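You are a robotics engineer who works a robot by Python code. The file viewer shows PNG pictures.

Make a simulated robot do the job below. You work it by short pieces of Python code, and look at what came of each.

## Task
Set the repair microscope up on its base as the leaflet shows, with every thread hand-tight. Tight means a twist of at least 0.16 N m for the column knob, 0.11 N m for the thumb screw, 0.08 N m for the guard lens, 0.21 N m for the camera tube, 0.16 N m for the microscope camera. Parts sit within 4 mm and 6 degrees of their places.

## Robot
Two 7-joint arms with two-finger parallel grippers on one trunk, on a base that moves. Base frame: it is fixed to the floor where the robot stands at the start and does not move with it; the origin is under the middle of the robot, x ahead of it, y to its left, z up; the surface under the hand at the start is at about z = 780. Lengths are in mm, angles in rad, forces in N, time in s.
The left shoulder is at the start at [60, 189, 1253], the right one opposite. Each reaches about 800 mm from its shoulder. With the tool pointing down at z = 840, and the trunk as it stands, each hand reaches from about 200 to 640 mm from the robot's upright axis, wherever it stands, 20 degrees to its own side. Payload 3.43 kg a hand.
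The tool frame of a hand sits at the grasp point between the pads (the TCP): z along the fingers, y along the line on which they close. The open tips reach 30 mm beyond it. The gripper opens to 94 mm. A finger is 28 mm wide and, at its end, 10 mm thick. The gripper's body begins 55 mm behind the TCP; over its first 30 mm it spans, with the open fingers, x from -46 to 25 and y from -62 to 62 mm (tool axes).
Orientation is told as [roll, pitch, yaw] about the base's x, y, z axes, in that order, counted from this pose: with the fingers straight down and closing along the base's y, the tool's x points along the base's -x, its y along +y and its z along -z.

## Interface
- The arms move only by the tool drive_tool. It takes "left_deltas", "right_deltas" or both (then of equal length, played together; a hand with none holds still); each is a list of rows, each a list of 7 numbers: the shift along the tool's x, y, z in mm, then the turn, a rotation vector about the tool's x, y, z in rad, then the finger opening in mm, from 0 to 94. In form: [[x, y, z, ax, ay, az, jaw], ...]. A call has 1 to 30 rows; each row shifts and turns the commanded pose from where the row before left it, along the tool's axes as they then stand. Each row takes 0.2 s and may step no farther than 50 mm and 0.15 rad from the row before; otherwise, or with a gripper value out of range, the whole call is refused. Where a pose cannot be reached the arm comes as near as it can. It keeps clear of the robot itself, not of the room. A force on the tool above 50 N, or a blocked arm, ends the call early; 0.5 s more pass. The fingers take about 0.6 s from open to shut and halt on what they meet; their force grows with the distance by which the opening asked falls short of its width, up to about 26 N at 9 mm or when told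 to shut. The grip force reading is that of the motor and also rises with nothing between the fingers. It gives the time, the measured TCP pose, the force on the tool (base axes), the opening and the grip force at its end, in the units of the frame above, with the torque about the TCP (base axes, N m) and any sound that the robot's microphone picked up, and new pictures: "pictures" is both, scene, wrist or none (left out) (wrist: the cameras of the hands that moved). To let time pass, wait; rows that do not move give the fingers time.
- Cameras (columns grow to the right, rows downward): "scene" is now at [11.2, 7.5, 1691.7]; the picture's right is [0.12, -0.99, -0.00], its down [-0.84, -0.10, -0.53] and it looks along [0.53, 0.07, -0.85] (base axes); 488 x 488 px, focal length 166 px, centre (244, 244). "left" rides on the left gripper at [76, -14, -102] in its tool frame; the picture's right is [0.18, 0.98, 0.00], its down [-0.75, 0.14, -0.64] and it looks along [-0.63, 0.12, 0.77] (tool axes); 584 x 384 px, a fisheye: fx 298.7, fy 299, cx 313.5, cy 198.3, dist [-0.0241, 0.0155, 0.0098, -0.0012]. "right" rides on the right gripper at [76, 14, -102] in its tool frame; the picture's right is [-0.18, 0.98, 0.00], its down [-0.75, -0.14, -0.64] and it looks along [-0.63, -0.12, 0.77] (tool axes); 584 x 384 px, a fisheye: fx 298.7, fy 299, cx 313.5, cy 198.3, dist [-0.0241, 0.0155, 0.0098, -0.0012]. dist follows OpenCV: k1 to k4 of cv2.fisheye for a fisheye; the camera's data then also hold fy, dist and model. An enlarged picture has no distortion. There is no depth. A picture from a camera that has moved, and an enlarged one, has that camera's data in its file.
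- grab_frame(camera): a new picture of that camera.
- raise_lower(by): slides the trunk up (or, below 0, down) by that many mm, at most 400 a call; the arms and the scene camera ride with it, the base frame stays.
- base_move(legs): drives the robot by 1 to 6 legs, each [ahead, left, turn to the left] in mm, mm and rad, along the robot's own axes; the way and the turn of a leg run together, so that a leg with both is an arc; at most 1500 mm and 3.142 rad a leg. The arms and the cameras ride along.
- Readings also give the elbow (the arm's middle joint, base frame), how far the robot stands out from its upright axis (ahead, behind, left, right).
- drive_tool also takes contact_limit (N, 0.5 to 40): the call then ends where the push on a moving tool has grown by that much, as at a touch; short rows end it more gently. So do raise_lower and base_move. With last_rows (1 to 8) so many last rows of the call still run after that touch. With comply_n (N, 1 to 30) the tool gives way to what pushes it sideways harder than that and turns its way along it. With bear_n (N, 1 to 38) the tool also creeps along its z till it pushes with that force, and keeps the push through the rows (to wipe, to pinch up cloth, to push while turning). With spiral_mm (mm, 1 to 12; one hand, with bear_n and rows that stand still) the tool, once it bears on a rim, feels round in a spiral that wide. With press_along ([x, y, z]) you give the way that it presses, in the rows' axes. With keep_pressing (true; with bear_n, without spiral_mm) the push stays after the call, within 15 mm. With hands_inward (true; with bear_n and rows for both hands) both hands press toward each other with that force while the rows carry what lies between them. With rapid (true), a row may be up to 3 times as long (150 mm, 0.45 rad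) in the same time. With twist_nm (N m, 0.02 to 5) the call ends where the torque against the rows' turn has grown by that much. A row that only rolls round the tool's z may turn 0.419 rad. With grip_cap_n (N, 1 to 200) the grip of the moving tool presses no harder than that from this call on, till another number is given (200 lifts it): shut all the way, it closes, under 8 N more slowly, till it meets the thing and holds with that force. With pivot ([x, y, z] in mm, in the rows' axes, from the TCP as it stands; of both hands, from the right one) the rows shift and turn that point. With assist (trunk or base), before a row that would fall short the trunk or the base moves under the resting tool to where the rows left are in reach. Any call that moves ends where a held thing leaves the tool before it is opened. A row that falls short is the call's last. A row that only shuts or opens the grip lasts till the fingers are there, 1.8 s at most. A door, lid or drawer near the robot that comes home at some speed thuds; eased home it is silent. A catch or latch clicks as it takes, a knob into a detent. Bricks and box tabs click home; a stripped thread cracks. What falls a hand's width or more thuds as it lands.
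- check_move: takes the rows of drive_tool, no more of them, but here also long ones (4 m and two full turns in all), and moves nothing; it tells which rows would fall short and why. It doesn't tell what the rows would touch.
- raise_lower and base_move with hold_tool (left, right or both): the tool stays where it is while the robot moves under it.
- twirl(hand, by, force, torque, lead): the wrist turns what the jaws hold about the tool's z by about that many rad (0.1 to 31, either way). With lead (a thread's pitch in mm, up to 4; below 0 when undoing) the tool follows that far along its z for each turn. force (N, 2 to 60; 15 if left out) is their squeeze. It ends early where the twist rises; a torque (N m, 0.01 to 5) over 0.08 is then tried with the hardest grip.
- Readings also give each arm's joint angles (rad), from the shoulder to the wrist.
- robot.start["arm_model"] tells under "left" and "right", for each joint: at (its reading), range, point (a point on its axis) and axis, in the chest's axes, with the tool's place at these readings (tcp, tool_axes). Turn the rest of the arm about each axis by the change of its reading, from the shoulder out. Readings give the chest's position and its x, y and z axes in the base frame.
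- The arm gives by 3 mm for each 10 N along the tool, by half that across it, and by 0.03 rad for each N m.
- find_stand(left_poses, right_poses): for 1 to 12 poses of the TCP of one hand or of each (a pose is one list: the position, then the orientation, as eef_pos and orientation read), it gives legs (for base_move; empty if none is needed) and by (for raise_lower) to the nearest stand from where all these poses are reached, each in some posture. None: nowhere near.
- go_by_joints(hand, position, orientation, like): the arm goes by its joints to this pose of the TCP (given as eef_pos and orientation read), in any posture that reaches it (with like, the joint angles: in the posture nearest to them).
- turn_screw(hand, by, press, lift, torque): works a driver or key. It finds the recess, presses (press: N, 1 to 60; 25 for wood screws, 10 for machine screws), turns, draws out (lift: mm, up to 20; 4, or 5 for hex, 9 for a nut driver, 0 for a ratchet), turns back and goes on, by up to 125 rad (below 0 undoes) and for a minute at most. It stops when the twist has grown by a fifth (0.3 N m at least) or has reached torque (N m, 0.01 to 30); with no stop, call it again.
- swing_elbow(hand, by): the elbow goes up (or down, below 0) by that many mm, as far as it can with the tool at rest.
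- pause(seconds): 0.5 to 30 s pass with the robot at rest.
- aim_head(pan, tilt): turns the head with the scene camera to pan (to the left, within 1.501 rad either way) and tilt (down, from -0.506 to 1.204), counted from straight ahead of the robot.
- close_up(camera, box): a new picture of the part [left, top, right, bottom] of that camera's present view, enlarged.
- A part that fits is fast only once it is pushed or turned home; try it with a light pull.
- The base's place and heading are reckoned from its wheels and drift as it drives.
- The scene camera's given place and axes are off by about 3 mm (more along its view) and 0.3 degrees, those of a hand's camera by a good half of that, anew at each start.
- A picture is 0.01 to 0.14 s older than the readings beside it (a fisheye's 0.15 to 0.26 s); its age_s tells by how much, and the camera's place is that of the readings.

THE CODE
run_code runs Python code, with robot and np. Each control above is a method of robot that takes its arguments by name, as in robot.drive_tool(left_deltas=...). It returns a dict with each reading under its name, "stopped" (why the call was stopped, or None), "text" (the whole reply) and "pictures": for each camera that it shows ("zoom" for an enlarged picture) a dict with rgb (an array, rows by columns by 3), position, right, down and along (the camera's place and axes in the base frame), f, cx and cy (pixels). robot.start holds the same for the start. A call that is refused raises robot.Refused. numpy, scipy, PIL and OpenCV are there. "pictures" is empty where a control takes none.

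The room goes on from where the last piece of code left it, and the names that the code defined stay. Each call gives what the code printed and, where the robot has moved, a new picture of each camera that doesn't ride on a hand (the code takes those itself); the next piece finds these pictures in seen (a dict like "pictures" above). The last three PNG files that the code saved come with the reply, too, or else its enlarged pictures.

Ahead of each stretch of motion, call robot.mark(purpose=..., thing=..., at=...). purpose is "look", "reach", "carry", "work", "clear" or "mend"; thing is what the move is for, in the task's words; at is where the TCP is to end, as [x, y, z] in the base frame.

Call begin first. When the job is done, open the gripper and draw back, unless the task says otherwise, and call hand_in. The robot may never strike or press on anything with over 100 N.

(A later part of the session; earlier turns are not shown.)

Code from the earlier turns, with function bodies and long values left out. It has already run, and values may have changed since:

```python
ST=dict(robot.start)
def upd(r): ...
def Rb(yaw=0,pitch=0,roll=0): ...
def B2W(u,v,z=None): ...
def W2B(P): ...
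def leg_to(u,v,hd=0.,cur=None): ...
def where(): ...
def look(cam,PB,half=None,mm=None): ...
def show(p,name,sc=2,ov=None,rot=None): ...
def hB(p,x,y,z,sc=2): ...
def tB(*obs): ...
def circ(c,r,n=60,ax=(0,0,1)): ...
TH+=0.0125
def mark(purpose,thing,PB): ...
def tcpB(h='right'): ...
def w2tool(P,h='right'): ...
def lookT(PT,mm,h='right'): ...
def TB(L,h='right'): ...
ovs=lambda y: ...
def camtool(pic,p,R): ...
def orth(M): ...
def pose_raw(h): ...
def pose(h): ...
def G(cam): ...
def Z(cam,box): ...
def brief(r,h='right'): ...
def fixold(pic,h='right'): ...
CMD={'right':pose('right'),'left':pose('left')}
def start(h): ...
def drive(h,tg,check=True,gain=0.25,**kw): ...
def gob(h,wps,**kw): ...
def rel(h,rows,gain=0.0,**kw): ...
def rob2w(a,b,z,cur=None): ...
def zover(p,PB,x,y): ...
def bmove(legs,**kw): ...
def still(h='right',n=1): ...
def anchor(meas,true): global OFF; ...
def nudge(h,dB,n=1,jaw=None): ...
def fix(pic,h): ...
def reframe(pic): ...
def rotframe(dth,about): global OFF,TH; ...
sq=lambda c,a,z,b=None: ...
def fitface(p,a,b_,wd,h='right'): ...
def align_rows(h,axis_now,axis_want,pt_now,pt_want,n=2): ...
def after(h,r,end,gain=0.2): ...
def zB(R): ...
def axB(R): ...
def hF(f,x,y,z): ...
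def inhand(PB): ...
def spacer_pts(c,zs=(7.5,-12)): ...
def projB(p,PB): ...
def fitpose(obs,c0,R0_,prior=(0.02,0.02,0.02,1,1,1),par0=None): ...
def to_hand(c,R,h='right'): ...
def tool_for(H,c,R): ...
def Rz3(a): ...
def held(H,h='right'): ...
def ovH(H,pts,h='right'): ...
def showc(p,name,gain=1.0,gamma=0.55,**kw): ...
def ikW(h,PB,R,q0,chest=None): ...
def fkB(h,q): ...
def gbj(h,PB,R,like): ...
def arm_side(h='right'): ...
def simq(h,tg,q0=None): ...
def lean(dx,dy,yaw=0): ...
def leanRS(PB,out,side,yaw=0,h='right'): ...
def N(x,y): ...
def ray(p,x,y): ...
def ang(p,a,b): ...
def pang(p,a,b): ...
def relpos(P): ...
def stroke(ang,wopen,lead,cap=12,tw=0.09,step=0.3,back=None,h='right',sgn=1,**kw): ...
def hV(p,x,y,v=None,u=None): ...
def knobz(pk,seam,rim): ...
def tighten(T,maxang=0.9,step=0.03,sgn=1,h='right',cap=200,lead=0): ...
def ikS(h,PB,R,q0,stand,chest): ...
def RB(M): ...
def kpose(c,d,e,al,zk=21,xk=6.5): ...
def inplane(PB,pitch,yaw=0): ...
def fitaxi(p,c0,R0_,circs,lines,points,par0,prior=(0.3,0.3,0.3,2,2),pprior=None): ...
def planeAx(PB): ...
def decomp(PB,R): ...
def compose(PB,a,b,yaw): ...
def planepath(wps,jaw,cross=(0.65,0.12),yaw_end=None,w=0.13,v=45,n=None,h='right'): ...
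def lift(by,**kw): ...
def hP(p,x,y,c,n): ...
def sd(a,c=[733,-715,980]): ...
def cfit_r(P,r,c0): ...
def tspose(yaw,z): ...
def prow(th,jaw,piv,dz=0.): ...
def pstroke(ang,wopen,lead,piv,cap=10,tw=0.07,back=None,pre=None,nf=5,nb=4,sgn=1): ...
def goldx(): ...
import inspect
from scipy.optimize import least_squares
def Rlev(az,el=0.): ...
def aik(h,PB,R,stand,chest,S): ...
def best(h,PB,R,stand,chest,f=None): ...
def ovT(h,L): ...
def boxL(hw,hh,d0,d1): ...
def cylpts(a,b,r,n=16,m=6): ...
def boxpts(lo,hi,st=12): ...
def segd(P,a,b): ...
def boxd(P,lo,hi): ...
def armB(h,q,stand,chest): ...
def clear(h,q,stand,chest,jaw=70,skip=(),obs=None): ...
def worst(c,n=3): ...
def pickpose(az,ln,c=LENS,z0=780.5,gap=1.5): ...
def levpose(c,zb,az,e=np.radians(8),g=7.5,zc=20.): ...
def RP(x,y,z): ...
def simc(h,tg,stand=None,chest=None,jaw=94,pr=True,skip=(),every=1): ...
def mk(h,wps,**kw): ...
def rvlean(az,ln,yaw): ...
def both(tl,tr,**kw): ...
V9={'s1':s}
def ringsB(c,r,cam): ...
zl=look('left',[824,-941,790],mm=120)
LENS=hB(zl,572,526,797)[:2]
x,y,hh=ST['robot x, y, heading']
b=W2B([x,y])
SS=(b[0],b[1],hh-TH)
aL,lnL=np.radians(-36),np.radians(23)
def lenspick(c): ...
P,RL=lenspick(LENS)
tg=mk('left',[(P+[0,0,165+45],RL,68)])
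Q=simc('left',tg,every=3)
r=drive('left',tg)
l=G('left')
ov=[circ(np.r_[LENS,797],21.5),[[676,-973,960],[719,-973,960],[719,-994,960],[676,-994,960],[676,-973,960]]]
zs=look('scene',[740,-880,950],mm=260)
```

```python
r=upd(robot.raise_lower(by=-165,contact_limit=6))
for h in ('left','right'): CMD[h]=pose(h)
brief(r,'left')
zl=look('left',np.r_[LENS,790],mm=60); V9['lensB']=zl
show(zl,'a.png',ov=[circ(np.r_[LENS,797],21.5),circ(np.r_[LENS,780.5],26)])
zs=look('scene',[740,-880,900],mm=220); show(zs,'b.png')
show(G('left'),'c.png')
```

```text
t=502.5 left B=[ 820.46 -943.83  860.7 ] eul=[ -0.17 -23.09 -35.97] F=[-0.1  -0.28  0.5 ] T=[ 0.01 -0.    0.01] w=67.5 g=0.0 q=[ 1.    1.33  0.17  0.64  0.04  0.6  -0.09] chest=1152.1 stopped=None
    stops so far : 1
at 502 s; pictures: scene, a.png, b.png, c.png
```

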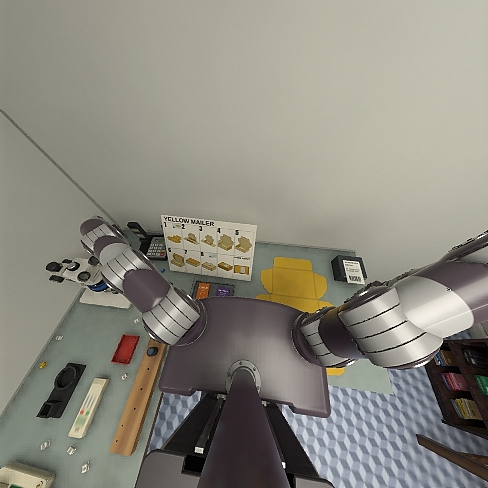

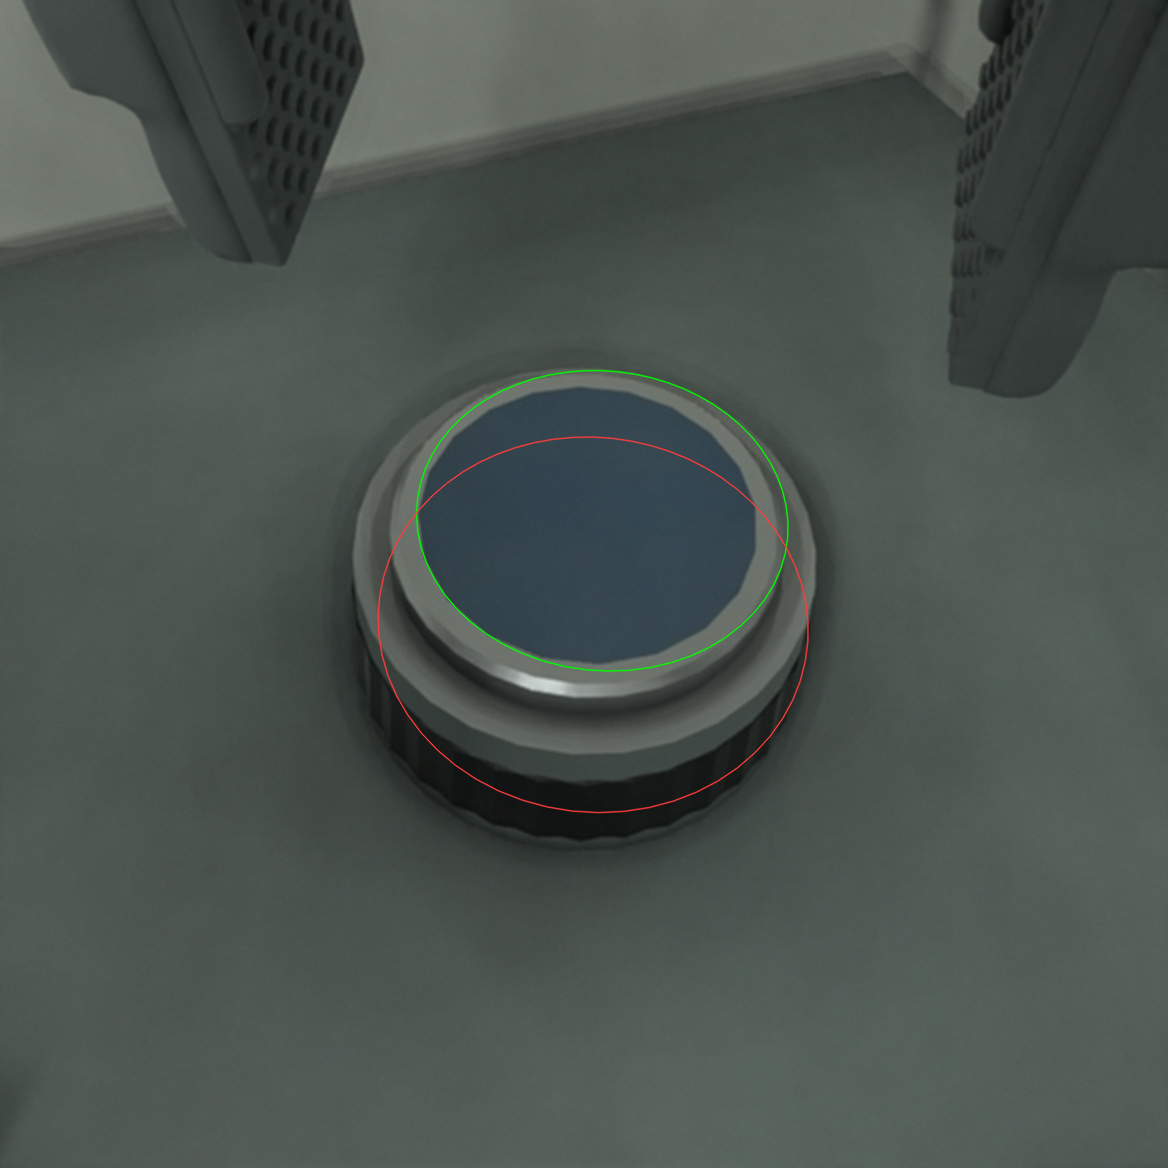

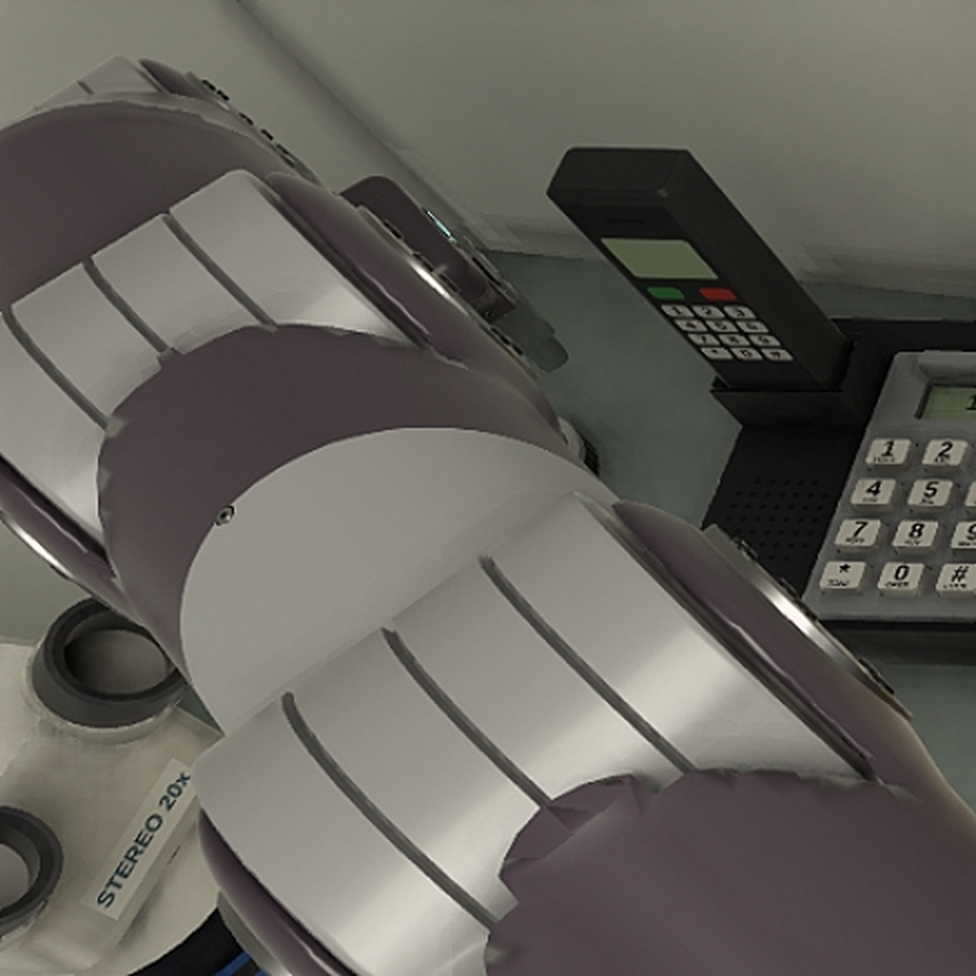

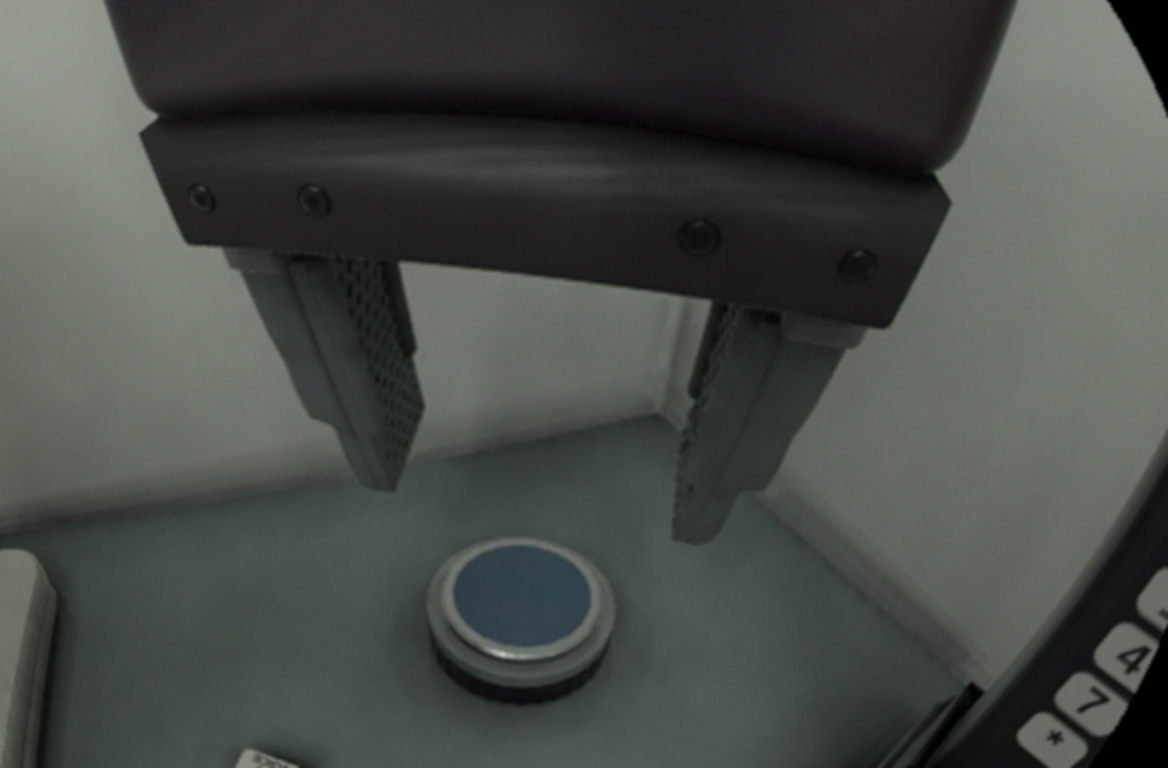

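```python
def cres(p,pts,c,z,r):
    return [np.linalg.norm(hB(p,x,y,z)[:2]-c)-r for x,y in pts]
gl=[(420,520),(587,387),(757,530),(595,663),(460,613),(720,620),(460,428),(710,432)]
rt_=[(353,555),(817,570),(590,753),(398,680),(772,680),(385,460),(790,470)]
bt=[(585,849),(430,790),(740,785)]
sp=[(391,530),(782,540),(590,699)]
def f(x): return np.r_[cres(zl,gl,x[:2],x[2],x[3]),cres(zl,rt_,x[:2],x[4],x[5]),cres(zl,bt,x[:2],780.5,x[5]),cres(zl,sp,x[:2],x[6],x[7])]
o=least_squares(f,[822,-943,797,19,794,26,797,22]); print(o.x,np.round(o.fun,2))
LENS=o.x[:2]
P,RL=lenspick(LENS); print(P,tcpB('left'))
tg=mk('left',[(P,RL,68)],v=12); Q=simc('left',tg)
c_=clear('left',Q[-1,:7],SS,1152,68); print(worst(c_,5))
```

```text
[ 821.68 -942.48  799.12   19.28  795.47   26.5   797.7    22.17] [-0.25 -0.04 -0.18 -0.06  0.02  0.27  0.25 -0.02 -0.09 -0.13 -0.19  0.55 -0.12 -0.23  0.33  0.31 -0.29 -0.14  0.06 -0.05 -0.01]
[ 819.39 -940.81  815.09] [ 821.24 -943.15  860.43]
0 [ 821. -943.  856.] [ 0.99  1.36  0.16  0.62  0.04  0.6  -0.08] [0.1] [('phone', 17, 'hous2'), ('table', 42, 't1')]
1 [ 821. -942.  846.] [ 0.99  1.38  0.16  0.61  0.04  0.6  -0.08] [0.1] [('phone', 17, 'hous2'), ('table', 32, 't1')]
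2 [ 820. -942.  836.] [ 0.99  1.41  0.15  0.59  0.03  0.59 -0.08] [0.1] [('phone', 17, 'hous2'), ('table', 22, 't1')]
3 [ 820. -941.  826.] [ 0.99  1.45  0.14  0.57  0.03  0.59 -0.08] [0.1] [('table', 12, 't1'), ('phone', 17, 'hous2')]
4 [ 820. -941.  819.] [ 0.99  1.47  0.13  0.55  0.03  0.58 -0.08] [0.1] [('table', 5, 't1'), ('phone', 16, 'hous2')]
5 [ 819. -941.  815.] [ 0.99  1.49  0.13  0.54  0.03  0.58 -0.08] [0.] [('table', 2, 't2'), ('phone', 17, 'hous2')]
[('table', 1, 't2'), ('phone', 17, 'hous2'), ('tubes', 27, 'elb'), ('head', 49, 'fore'), ('wall', 52, 'hous')]
at 502 s; pictures: none, as the robot has not moved
```

```python
mark('reach','guard lens',P)
r=drive('left',tg,contact_limit=4); brief(r,'left')
zl=look('left',np.r_[LENS,790],mm=55); show(zl,'a.png')
if r['stopped'] is None:
    r=rel('left',[[0,0,0,0,0,0,0]],grip_cap_n=16)
    zl2=look('left',np.r_[LENS,790],mm=55); show(zl2,'b.png'); V9['lensC']=zl2
```

```text
t=505.4 left B=[ 819.44 -940.4   814.5 ] eul=[ -0.17 -23.09 -36.09] F=[-0.42 -0.28  0.3 ] T=[-0.    0.02 -0.01] w=67.5 g=0.1 q=[ 1.    1.48  0.13  0.55  0.05  0.58 -0.09] chest=1152.1 stopped=None
    stops so far : 1
t=506.6 left B=[ 819.02 -940.67  816.3 ] eul=[  0.17 -23.15 -36.14] F=[ 1.68 -0.06  0.2 ] T=[ 0.02 -0.04  0.02] w=50.8 g=13.6 q=[ 1.    1.47  0.14  0.56  0.04  0.57 -0.08] chest=1152.1 stopped=None
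    left_mean force : [0.27, 0.56, 0.39]
    right_mean force : [-0.22, -0.09, 0.06]
    stops so far : 1
at 507 s; pictures: scene, a.png, b.png
```

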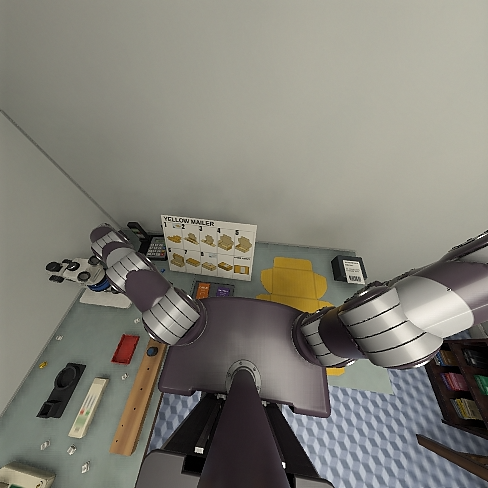

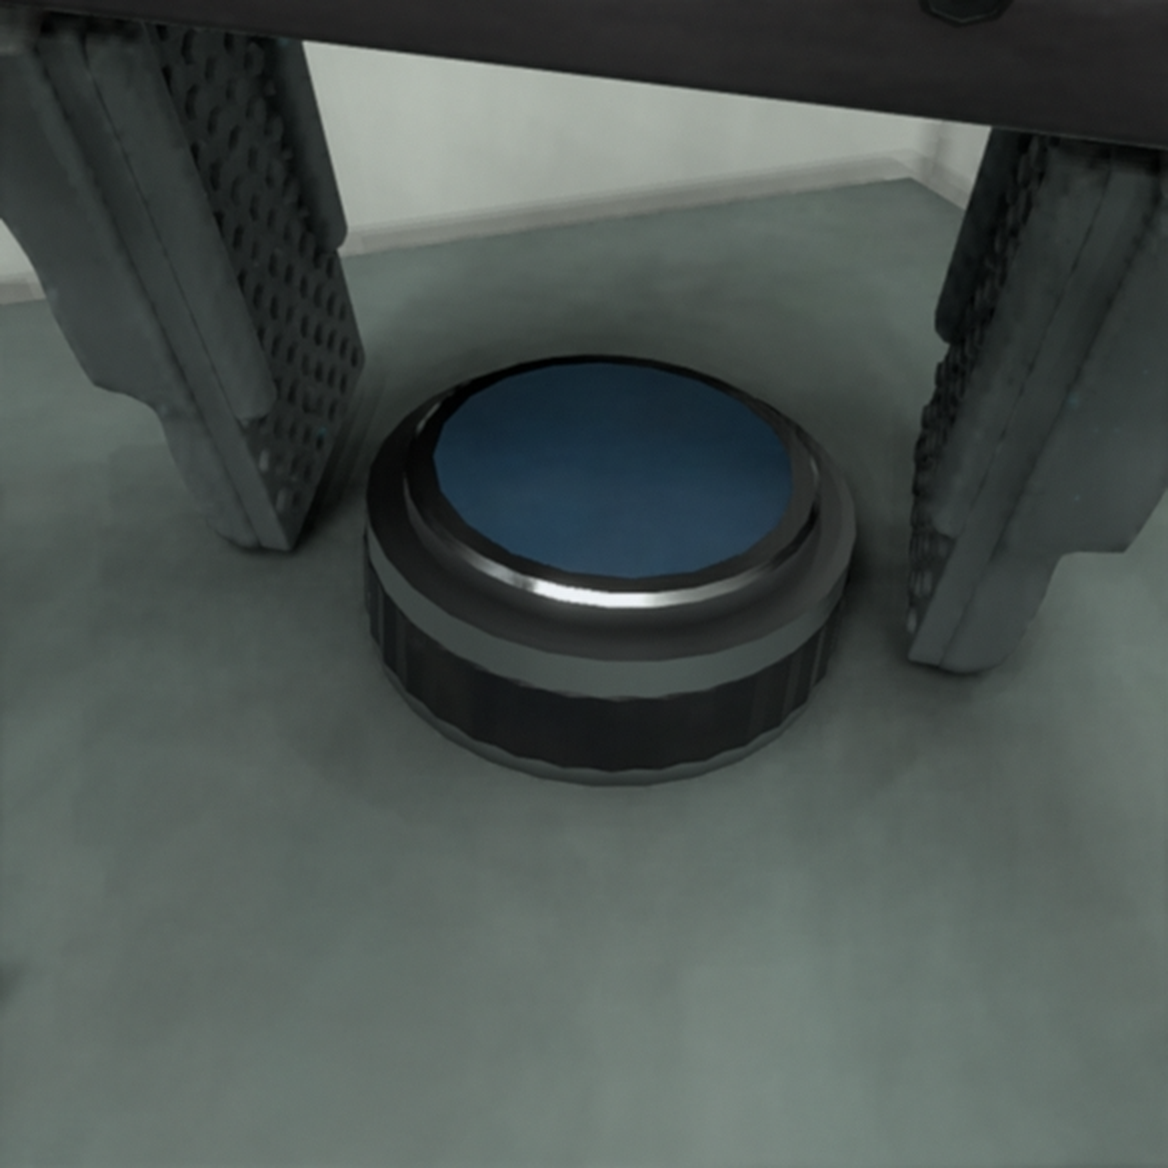

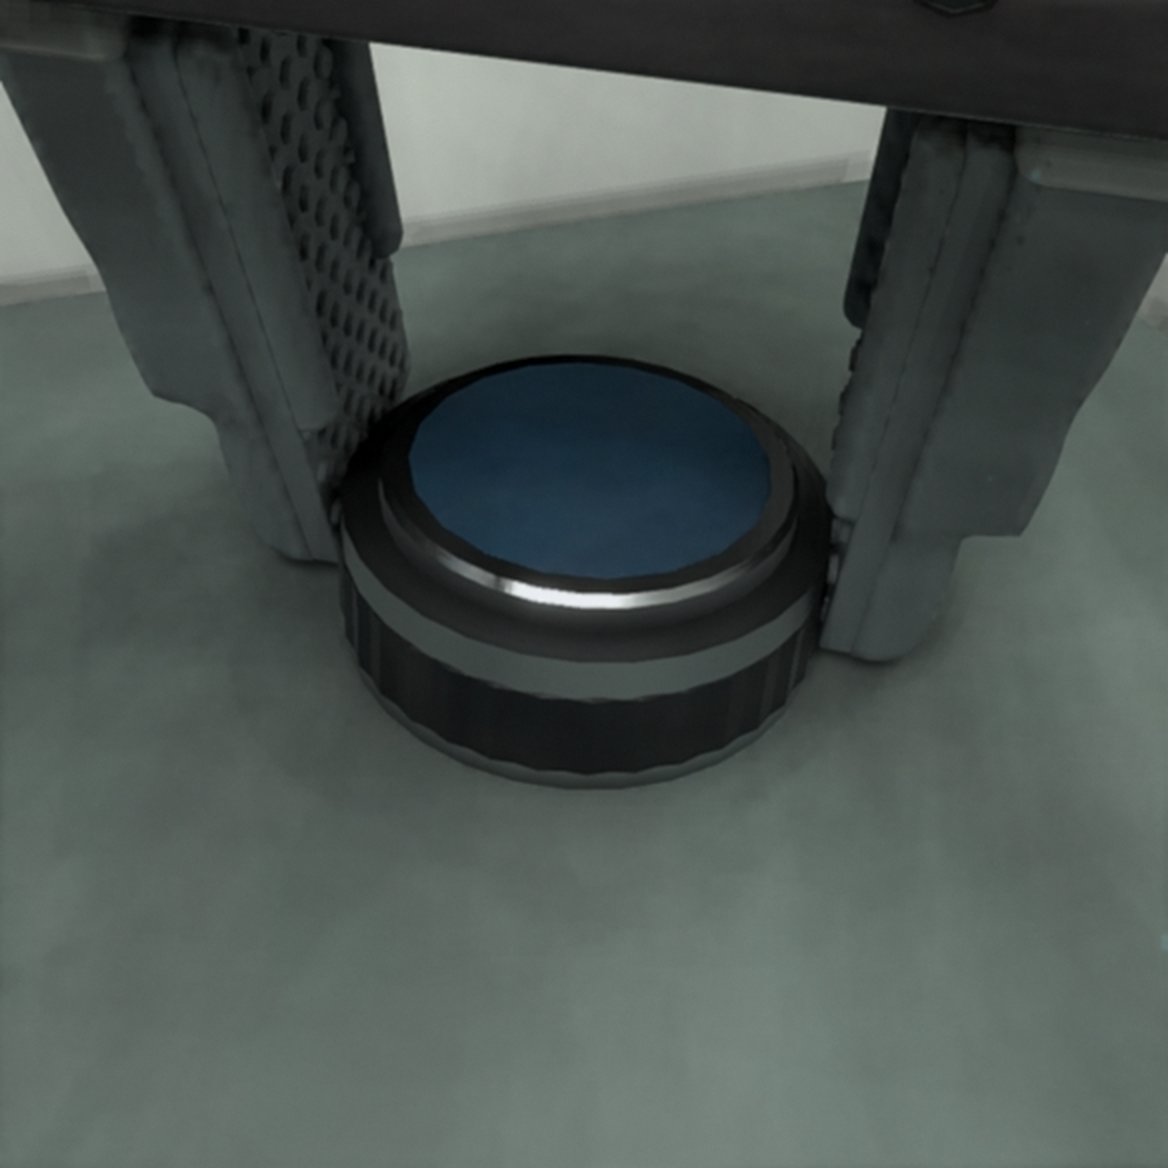

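```python
gl=[(411,458),(580,363),(770,482),(600,578),(455,535),(735,538),(460,390),(710,397)]
rt_=[(341,495),(831,530),(595,661),(400,600),(770,615)]
bt=[(590,788),(430,745),(735,752)]
def f(x): return np.r_[cres(zl2,gl,x[:2],x[2]+x[3],x[4]),cres(zl2,rt_,x[:2],x[2]+x[5],26.1),cres(zl2,bt,x[:2],x[2],26.1)]
o=least_squares(f,[822,-943,780,18,19,14]); print(o.x,np.round(o.fun,2))
pL,RLm=pose('left'); ML=axB(RLm)
LT=ML.T@(np.r_[o.x[:2],o.x[2]]-W2B(pL)); LA=ML.T@np.array([0,0,1.]); print('lens bottom centre in tool',LT,'axis',LA)
MS=(170,-165,0.); out=[]
for x in (480,520,560,600):
  for y in (-50,-120,-190):
    for zb in (980,1040):
      for aR in (0,15,30,45):
        c=np.array([MS[0]+x,MS[1]+y]); Rl_=Rb(np.radians(aR-90),-lnL); Pl=np.r_[c,zb]-axB(Rl_)@LT; Pr,Rr=levpose(c,zb,np.radians(aR))
        bl=best('left',Pl,Rl_,MS,1315,lambda q:abs(q[4])<1.2 and q[5]>0.3); br=best('right',Pr,Rr,MS,1315,lambda q:abs(q[4])<1.6 and q[5]<0)
        if bl and br: out.append((round(min(bl[1],br[1]),2),x,y,zb,aR,np.round(bl[0],2),np.round(br[0],2)))
for o_ in sorted(out,key=lambda o:-o[0])[:14]: print(o_)
```

```text
[ 822.11 -941.48  779.61   19.98   19.13   16.24] [-0.25  0.15  0.03  0.22  0.1  -0.2  -0.13  0.09  0.01  0.04  0.09  0.15 -0.31 -0.   -0.05  0.06]
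lens bottom centre in tool [11.35  0.73 34.2 ] axis [-0.39  0.   -0.92]
(np.float64(0.63), 520, -190, 980, 45, array([-0.68,  1.15,  0.19,  1.08,  0.13,  0.33, -0.22]), array([ 0.49,  1.14,  1.03,  0.79, -1.31, -1.38,  0.18]))
(np.float64(0.63), 560, -50, 980, 45, array([-0.39,  0.86,  0.64,  0.98,  0.49,  0.33, -0.83]), array([ 0.06,  1.17,  0.95,  0.88, -0.87, -1.33,  0.12]))
(np.float64(0.63), 560, -50, 1040, 45, array([-0.39,  0.9 ,  0.2 ,  1.38,  0.49,  0.33, -0.83]), array([ 0.06,  0.92,  0.99,  1.08, -0.87, -1.33,  0.12]))
(np.float64(0.63), 560, -120, 980, 45, array([-0.52,  1.13,  0.18,  1.14,  0.33,  0.32, -0.56]), array([ 0.26,  1.17,  0.98,  0.78, -1.08, -1.33,  0.19]))
(np.float64(0.61), 520, -120, 980, 45, array([-0.56,  0.8 ,  0.78,  0.87,  0.29,  0.31, -0.48]), array([ 0.29,  1.12,  0.99,  0.96, -1.09, -1.4 ,  0.06]))
(np.float64(0.61), 520, -120, 1040, 45, array([-0.56,  0.77,  0.45,  1.22,  0.29,  0.31, -0.48]), array([ 0.29,  0.88,  1.03,  1.18, -1.09, -1.4 ,  0.06]))
(np.float64(0.59), 520, -50, 980, 45, array([-0.43,  0.6 ,  1.07,  0.81,  0.46,  0.32, -0.77]), array([ 0.07,  1.09,  1.05,  0.97, -0.86, -1.41,  0.03]))
(np.float64(0.58), 480, -190, 980, 45, array([-0.73,  0.84,  0.74,  0.83,  0.07,  0.32, -0.12]), array([ 0.56,  1.12,  0.99,  1.  , -1.35, -1.42,  0.03]))
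(np.float64(0.58), 480, -190, 1040, 45, array([-0.73,  0.81,  0.42,  1.19,  0.07,  0.32, -0.12]), array([ 0.56,  0.87,  1.02,  1.21, -1.35, -1.42,  0.03]))
(np.float64(0.58), 520, -50, 1040, 45, array([-0.43,  0.54,  0.79,  1.15,  0.46,  0.32, -0.77]), array([ 0.07,  0.85,  1.08,  1.19, -0.86, -1.41,  0.03]))
(np.float64(0.57), 600, -50, 980, 45, array([-0.36,  1.14,  0.19,  1.08,  0.44,  0.39, -0.8 ]), array([ 0.05,  1.26,  0.82,  0.79, -0.89, -1.25,  0.21]))
(np.float64(0.56), 560, -50, 980, 30, array([-0.35,  1.02,  0.31,  1.18,  0.69,  0.4 , -1.3 ]), array([-0.09,  1.12,  1.  ,  1.  , -0.44, -1.4 ,  0.01]))
(np.float64(0.55), 480, -120, 1040, 45, array([-0.61,  0.5 ,  0.88,  1.07,  0.23,  0.3 , -0.38]), array([ 0.34,  0.83,  1.08,  1.29, -1.12, -1.46, -0.05]))
(np.float64(0.55), 520, -190, 980, 30, array([-0.64,  1.15,  0.23,  1.02,  0.4 ,  0.41, -0.75]), array([ 0.41,  1.07,  1.1 ,  0.98, -0.93, -1.43,  0.  ]))
at 507 s; pictures: none, as the robot has not moved
```

```python
mark('carry','guard lens',[734,-715,880])
r=upd(robot.raise_lower(by=163))
for h in ('left','right'): CMD[h]=pose(h)
brief(r,'left')
tg=mk('left',[(np.array([740,-900,1120.]),Rb(np.radians(-40),-0.33),0),(RP(350,380,1150),Rb(np.radians(-62),-0.2),0)],blend=70)
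Q=simc('left',[(a,b,51) for a,b,c in tg])
zl=lookT(LT,60,'left'); show(zl,'a.png')
```

```text
t=509.1 left B=[ 820.26 -940.16  977.3 ] eul=[  0.17 -23.03 -36.14] F=[ 0.17  0.47 -0.5 ] T=[-0.01 -0.01  0.01] w=50.8 g=14.5 q=[ 1.    1.46  0.14  0.56  0.04  0.57 -0.08] chest=1311.7 stopped=None
    stops so far : 1
0 [ 810. -935.  994.] [ 0.99  1.33  0.22  0.67  0.04  0.53 -0.09] [0.1] [('phone', 58, 'f2'), ('wall', 60, 'hous')]
1 [ 791. -926. 1029.] [ 0.99  1.11  0.33  0.85  0.05  0.49 -0.12] [0.2] [('phone', 58, 't2'), ('wall', 78, 'hous')]
2 [ 771. -916. 1064.] [ 0.99  0.93  0.39  0.99  0.06  0.48 -0.14] [0.] [('phone', 77, 't2'), ('wall', 96, 'hous')]
3 [ 748. -907. 1094.] [ 0.98  0.78  0.44  1.11  0.07  0.47 -0.15] [0.] [('phone', 104, 't2'), ('wallR', 111, 'hous')]
4 [ 719. -900. 1114.] [ 0.96  0.64  0.48  1.24  0.07  0.46 -0.17] [0.] [('wallR', 117, 'hous'), ('phone', 127, 't2')]
5 [ 683. -895. 1126.] [ 0.93  0.52  0.53  1.36  0.09  0.44 -0.21] [0.] [('tubes', 119, 't1'), ('wallR', 122, 'hous')]
6 [ 642. -892. 1131.] [ 0.88  0.41  0.57  1.48  0.09  0.4  -0.23] [0.] [('mailer', 106, 't2'), ('tubes', 114, 't1')]
7 [ 602. -888. 1136.] [ 0.83  0.31  0.61  1.59  0.09  0.37 -0.24] [0.] [('mailer', 85, 't2'), ('tubes', 121, 't1')]
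8 [ 561. -885. 1140.] [ 0.76  0.21  0.64  1.7   0.09  0.35 -0.23] [0.] [('mailer', 75, 't2'), ('wallR', 133, 'hous')]
9 [ 520. -882. 1145.] [ 0.69  0.13  0.66  1.79  0.08  0.34 -0.21] [0.] [('mailer', 82, 't2'), ('wallR', 137, 'hous')]
10 [ 490. -879. 1148.] [ 0.62  0.07  0.67  1.86  0.07  0.33 -0.18] [0.] [('mailer', 87, 't2'), ('wallR', 140, 'hous')]
11 [ 475. -878. 1150.] [ 0.59  0.05  0.68  1.89  0.06  0.33 -0.16] [0.] [('mailer', 89, 't2'), ('wallR', 142, 'hous')]
at 509 s; pictures: scene, a.png
```

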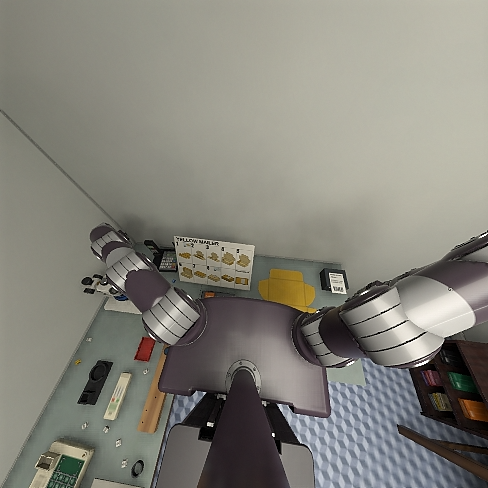

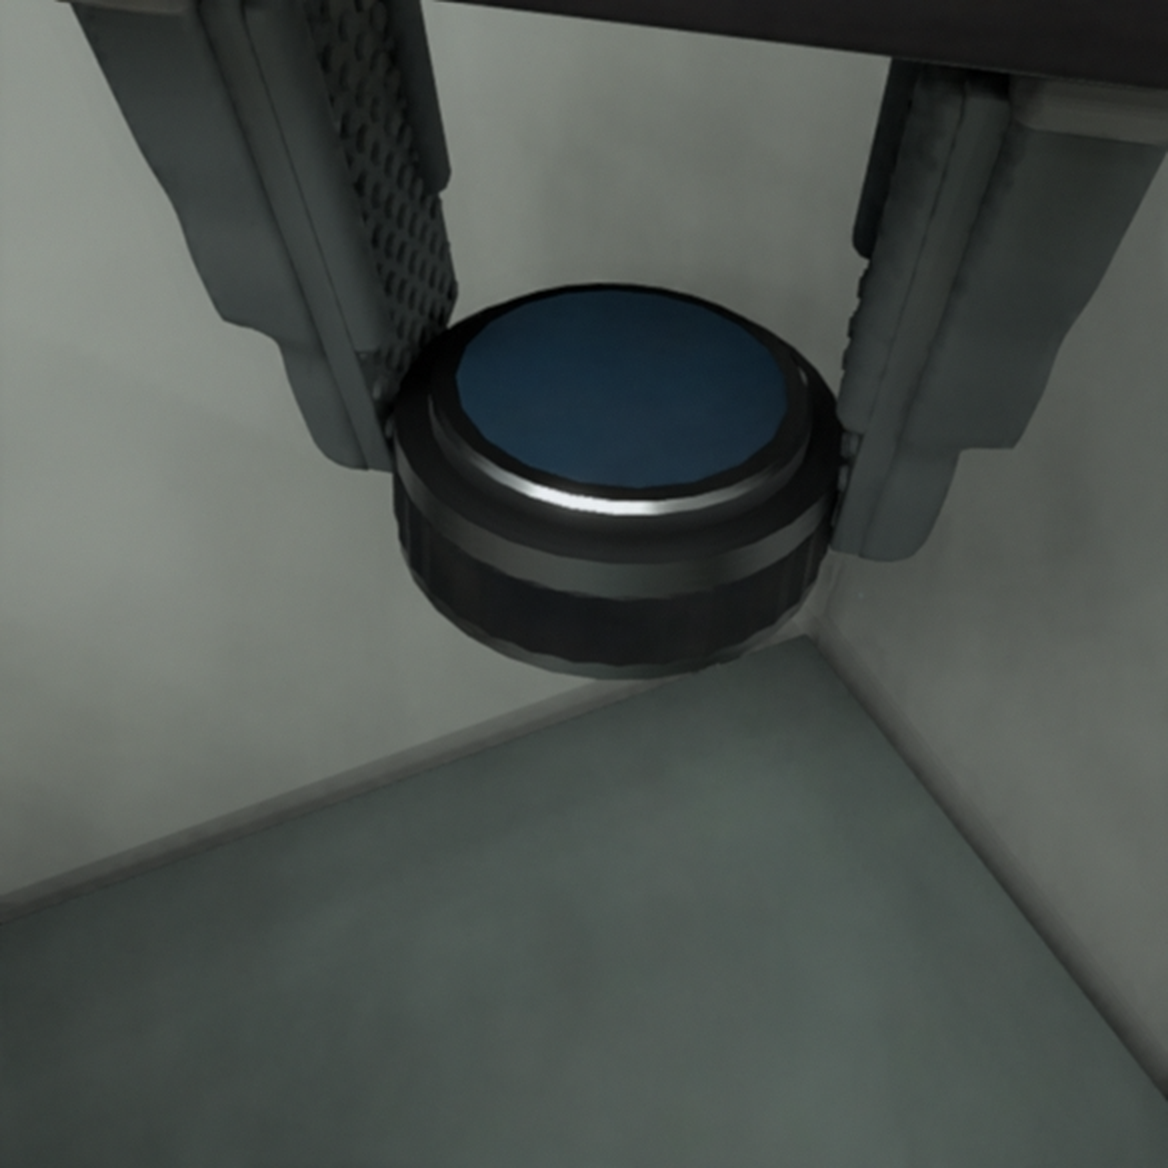

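```python
r=drive('left',tg); brief(r,'left')
l1=leg_to(92,-215,-np.pi/2)
x,y=B2W(92,-215); l2=leg_to(165,-160,0,cur=(x,y,TH-np.pi/2))
print(l1,l2)
r=bmove([l1,l2])
ov=[[[389,400,780.5],[389,-461,780.5],[-100,-461,780.5]],[[643,-632,798],[643,-798,798],[885,-798,798],[885,-632,798],[643,-632,798]],[[540,-80,1065],[540,345,1065]]]
s=G('scene'); show(s,'a.png',ov=ov); show(G('right'),'b.png',ov=ov); show(G('left'),'c.png',ov=ov)
```

```text
t=512.4 left B=[ 474.04 -877.56 1150.8 ] eul=[  0.11 -11.69 -61.76] F=[-0.19  0.07  0.  ] T=[ 0.01 -0.01  0.01] w=50.8 g=14.0 q=[ 0.6   0.05  0.66  1.91  0.07  0.32 -0.17] chest=1312.9 stopped=None
    stops so far : 1
[-313.5356323648283, -2.479393370939818, -0.0019605036091736583] [14.137166941154064, 100.53096491487342, 1.5707963267948966]
t 518.4 stopped None robot at [ 165.53 -157.61] heading -0.22
at 518 s; pictures: scene, a.png, b.png, c.png
```

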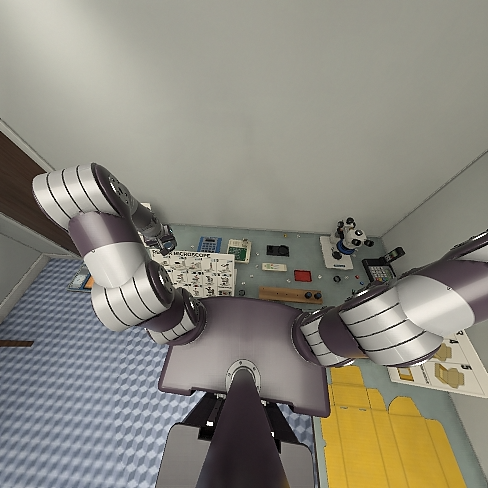

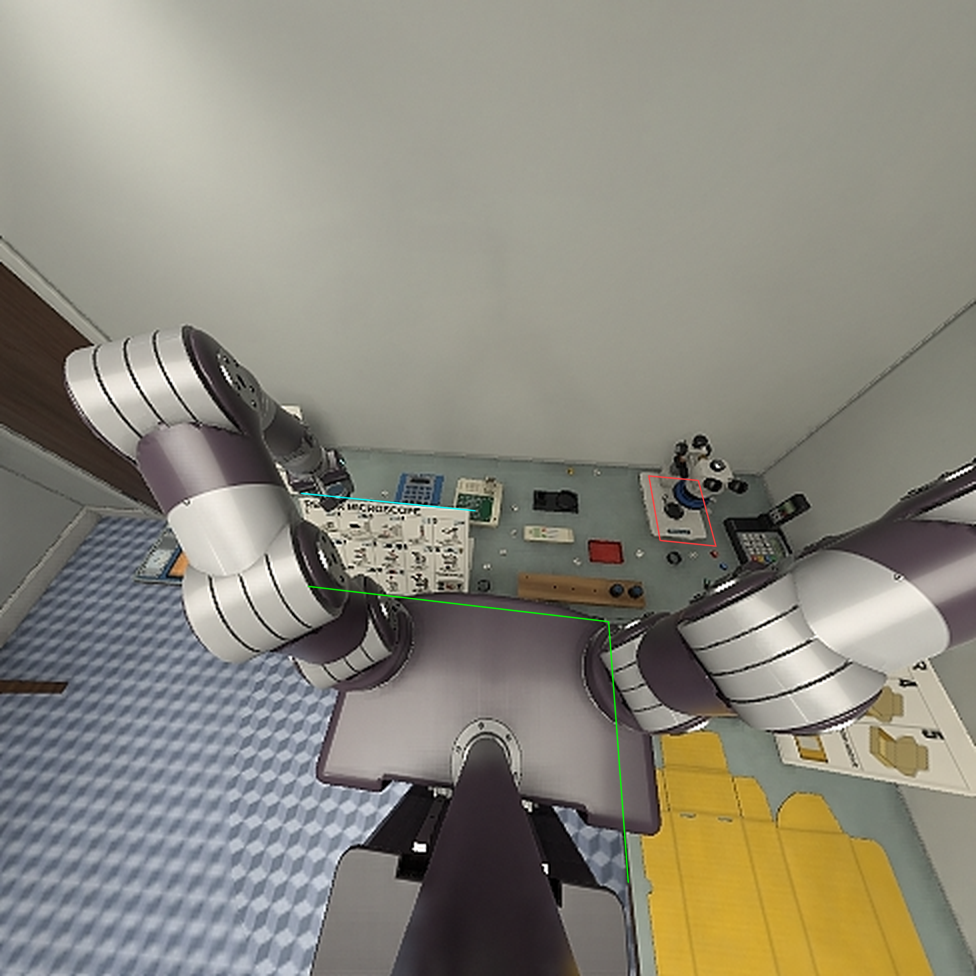

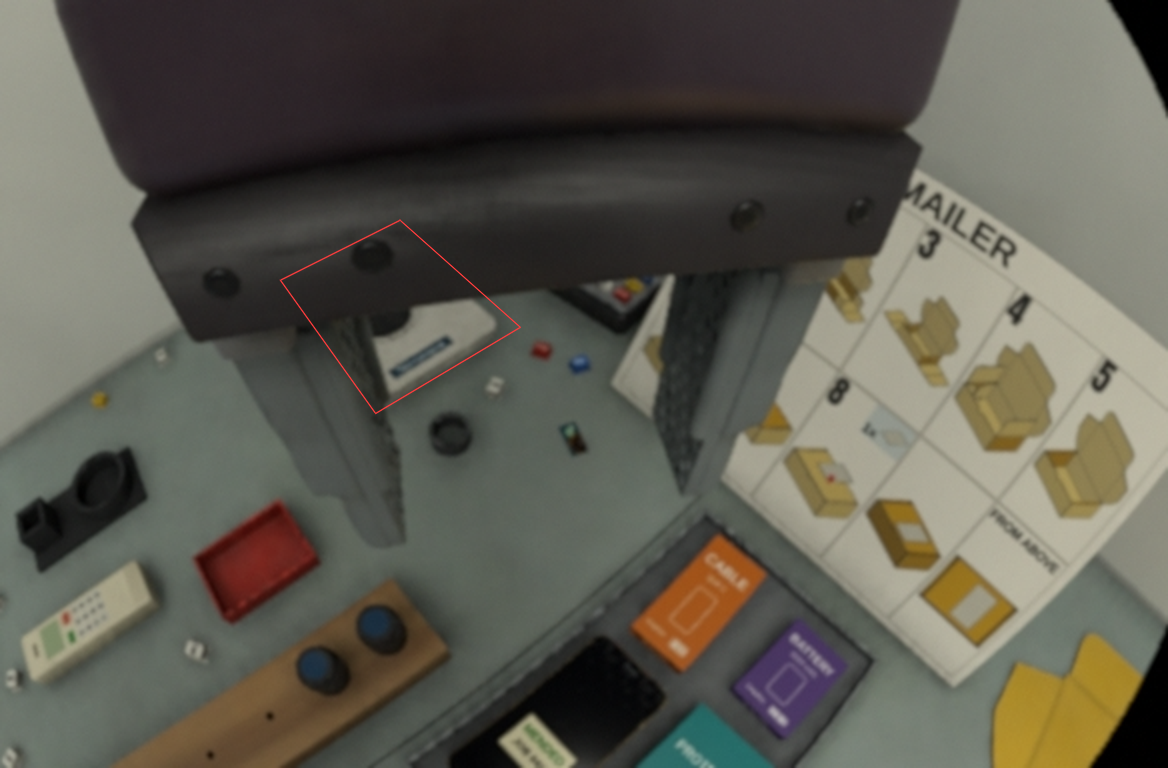

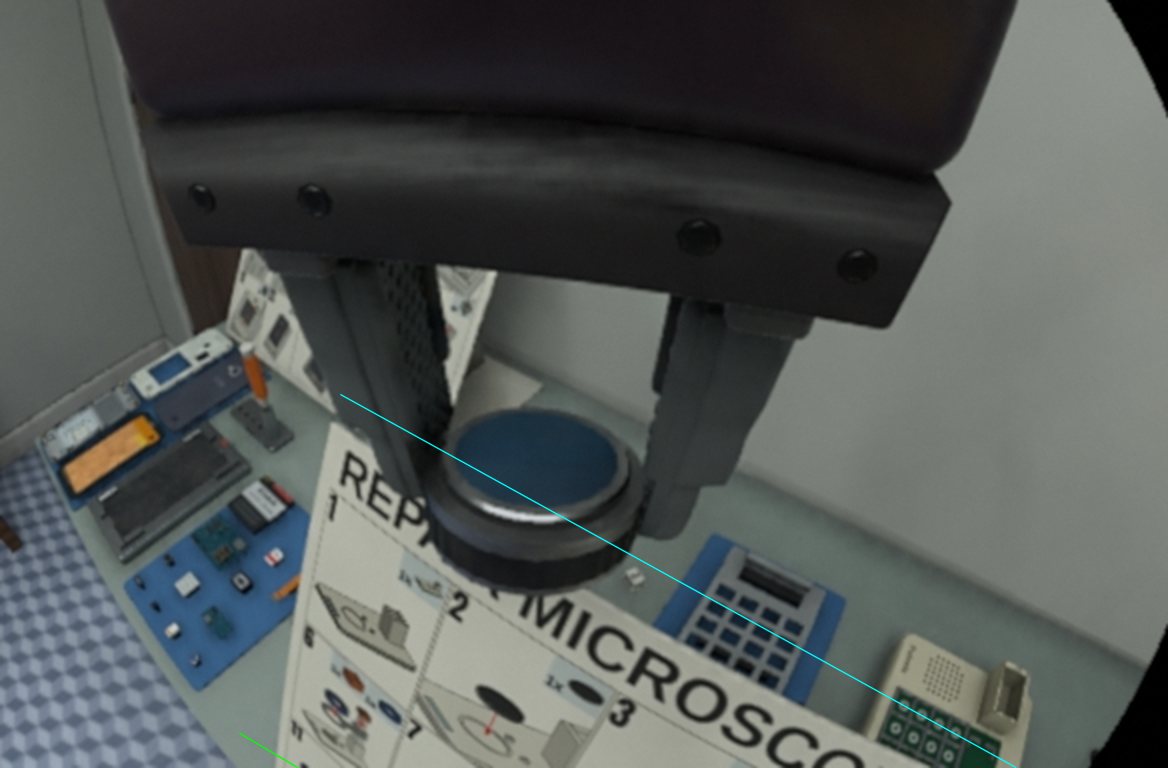

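```python
za=look('scene',[640,-640,790],mm=260); show(za,'a.png'); 
zc=look('scene',[470,-200,790],mm=200); show(zc,'b.png')
print([k for k in ('planepath','inplane','decomp','compose') if k in globals()])
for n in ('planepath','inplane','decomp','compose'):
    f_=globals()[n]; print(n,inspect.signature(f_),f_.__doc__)
```

```text
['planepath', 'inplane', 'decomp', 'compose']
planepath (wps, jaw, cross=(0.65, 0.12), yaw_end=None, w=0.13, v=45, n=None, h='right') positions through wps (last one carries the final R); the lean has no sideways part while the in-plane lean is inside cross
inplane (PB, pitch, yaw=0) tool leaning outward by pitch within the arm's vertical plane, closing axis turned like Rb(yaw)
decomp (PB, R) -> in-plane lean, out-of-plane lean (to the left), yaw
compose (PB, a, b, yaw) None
at 518 s; pictures: a.png, b.png
```

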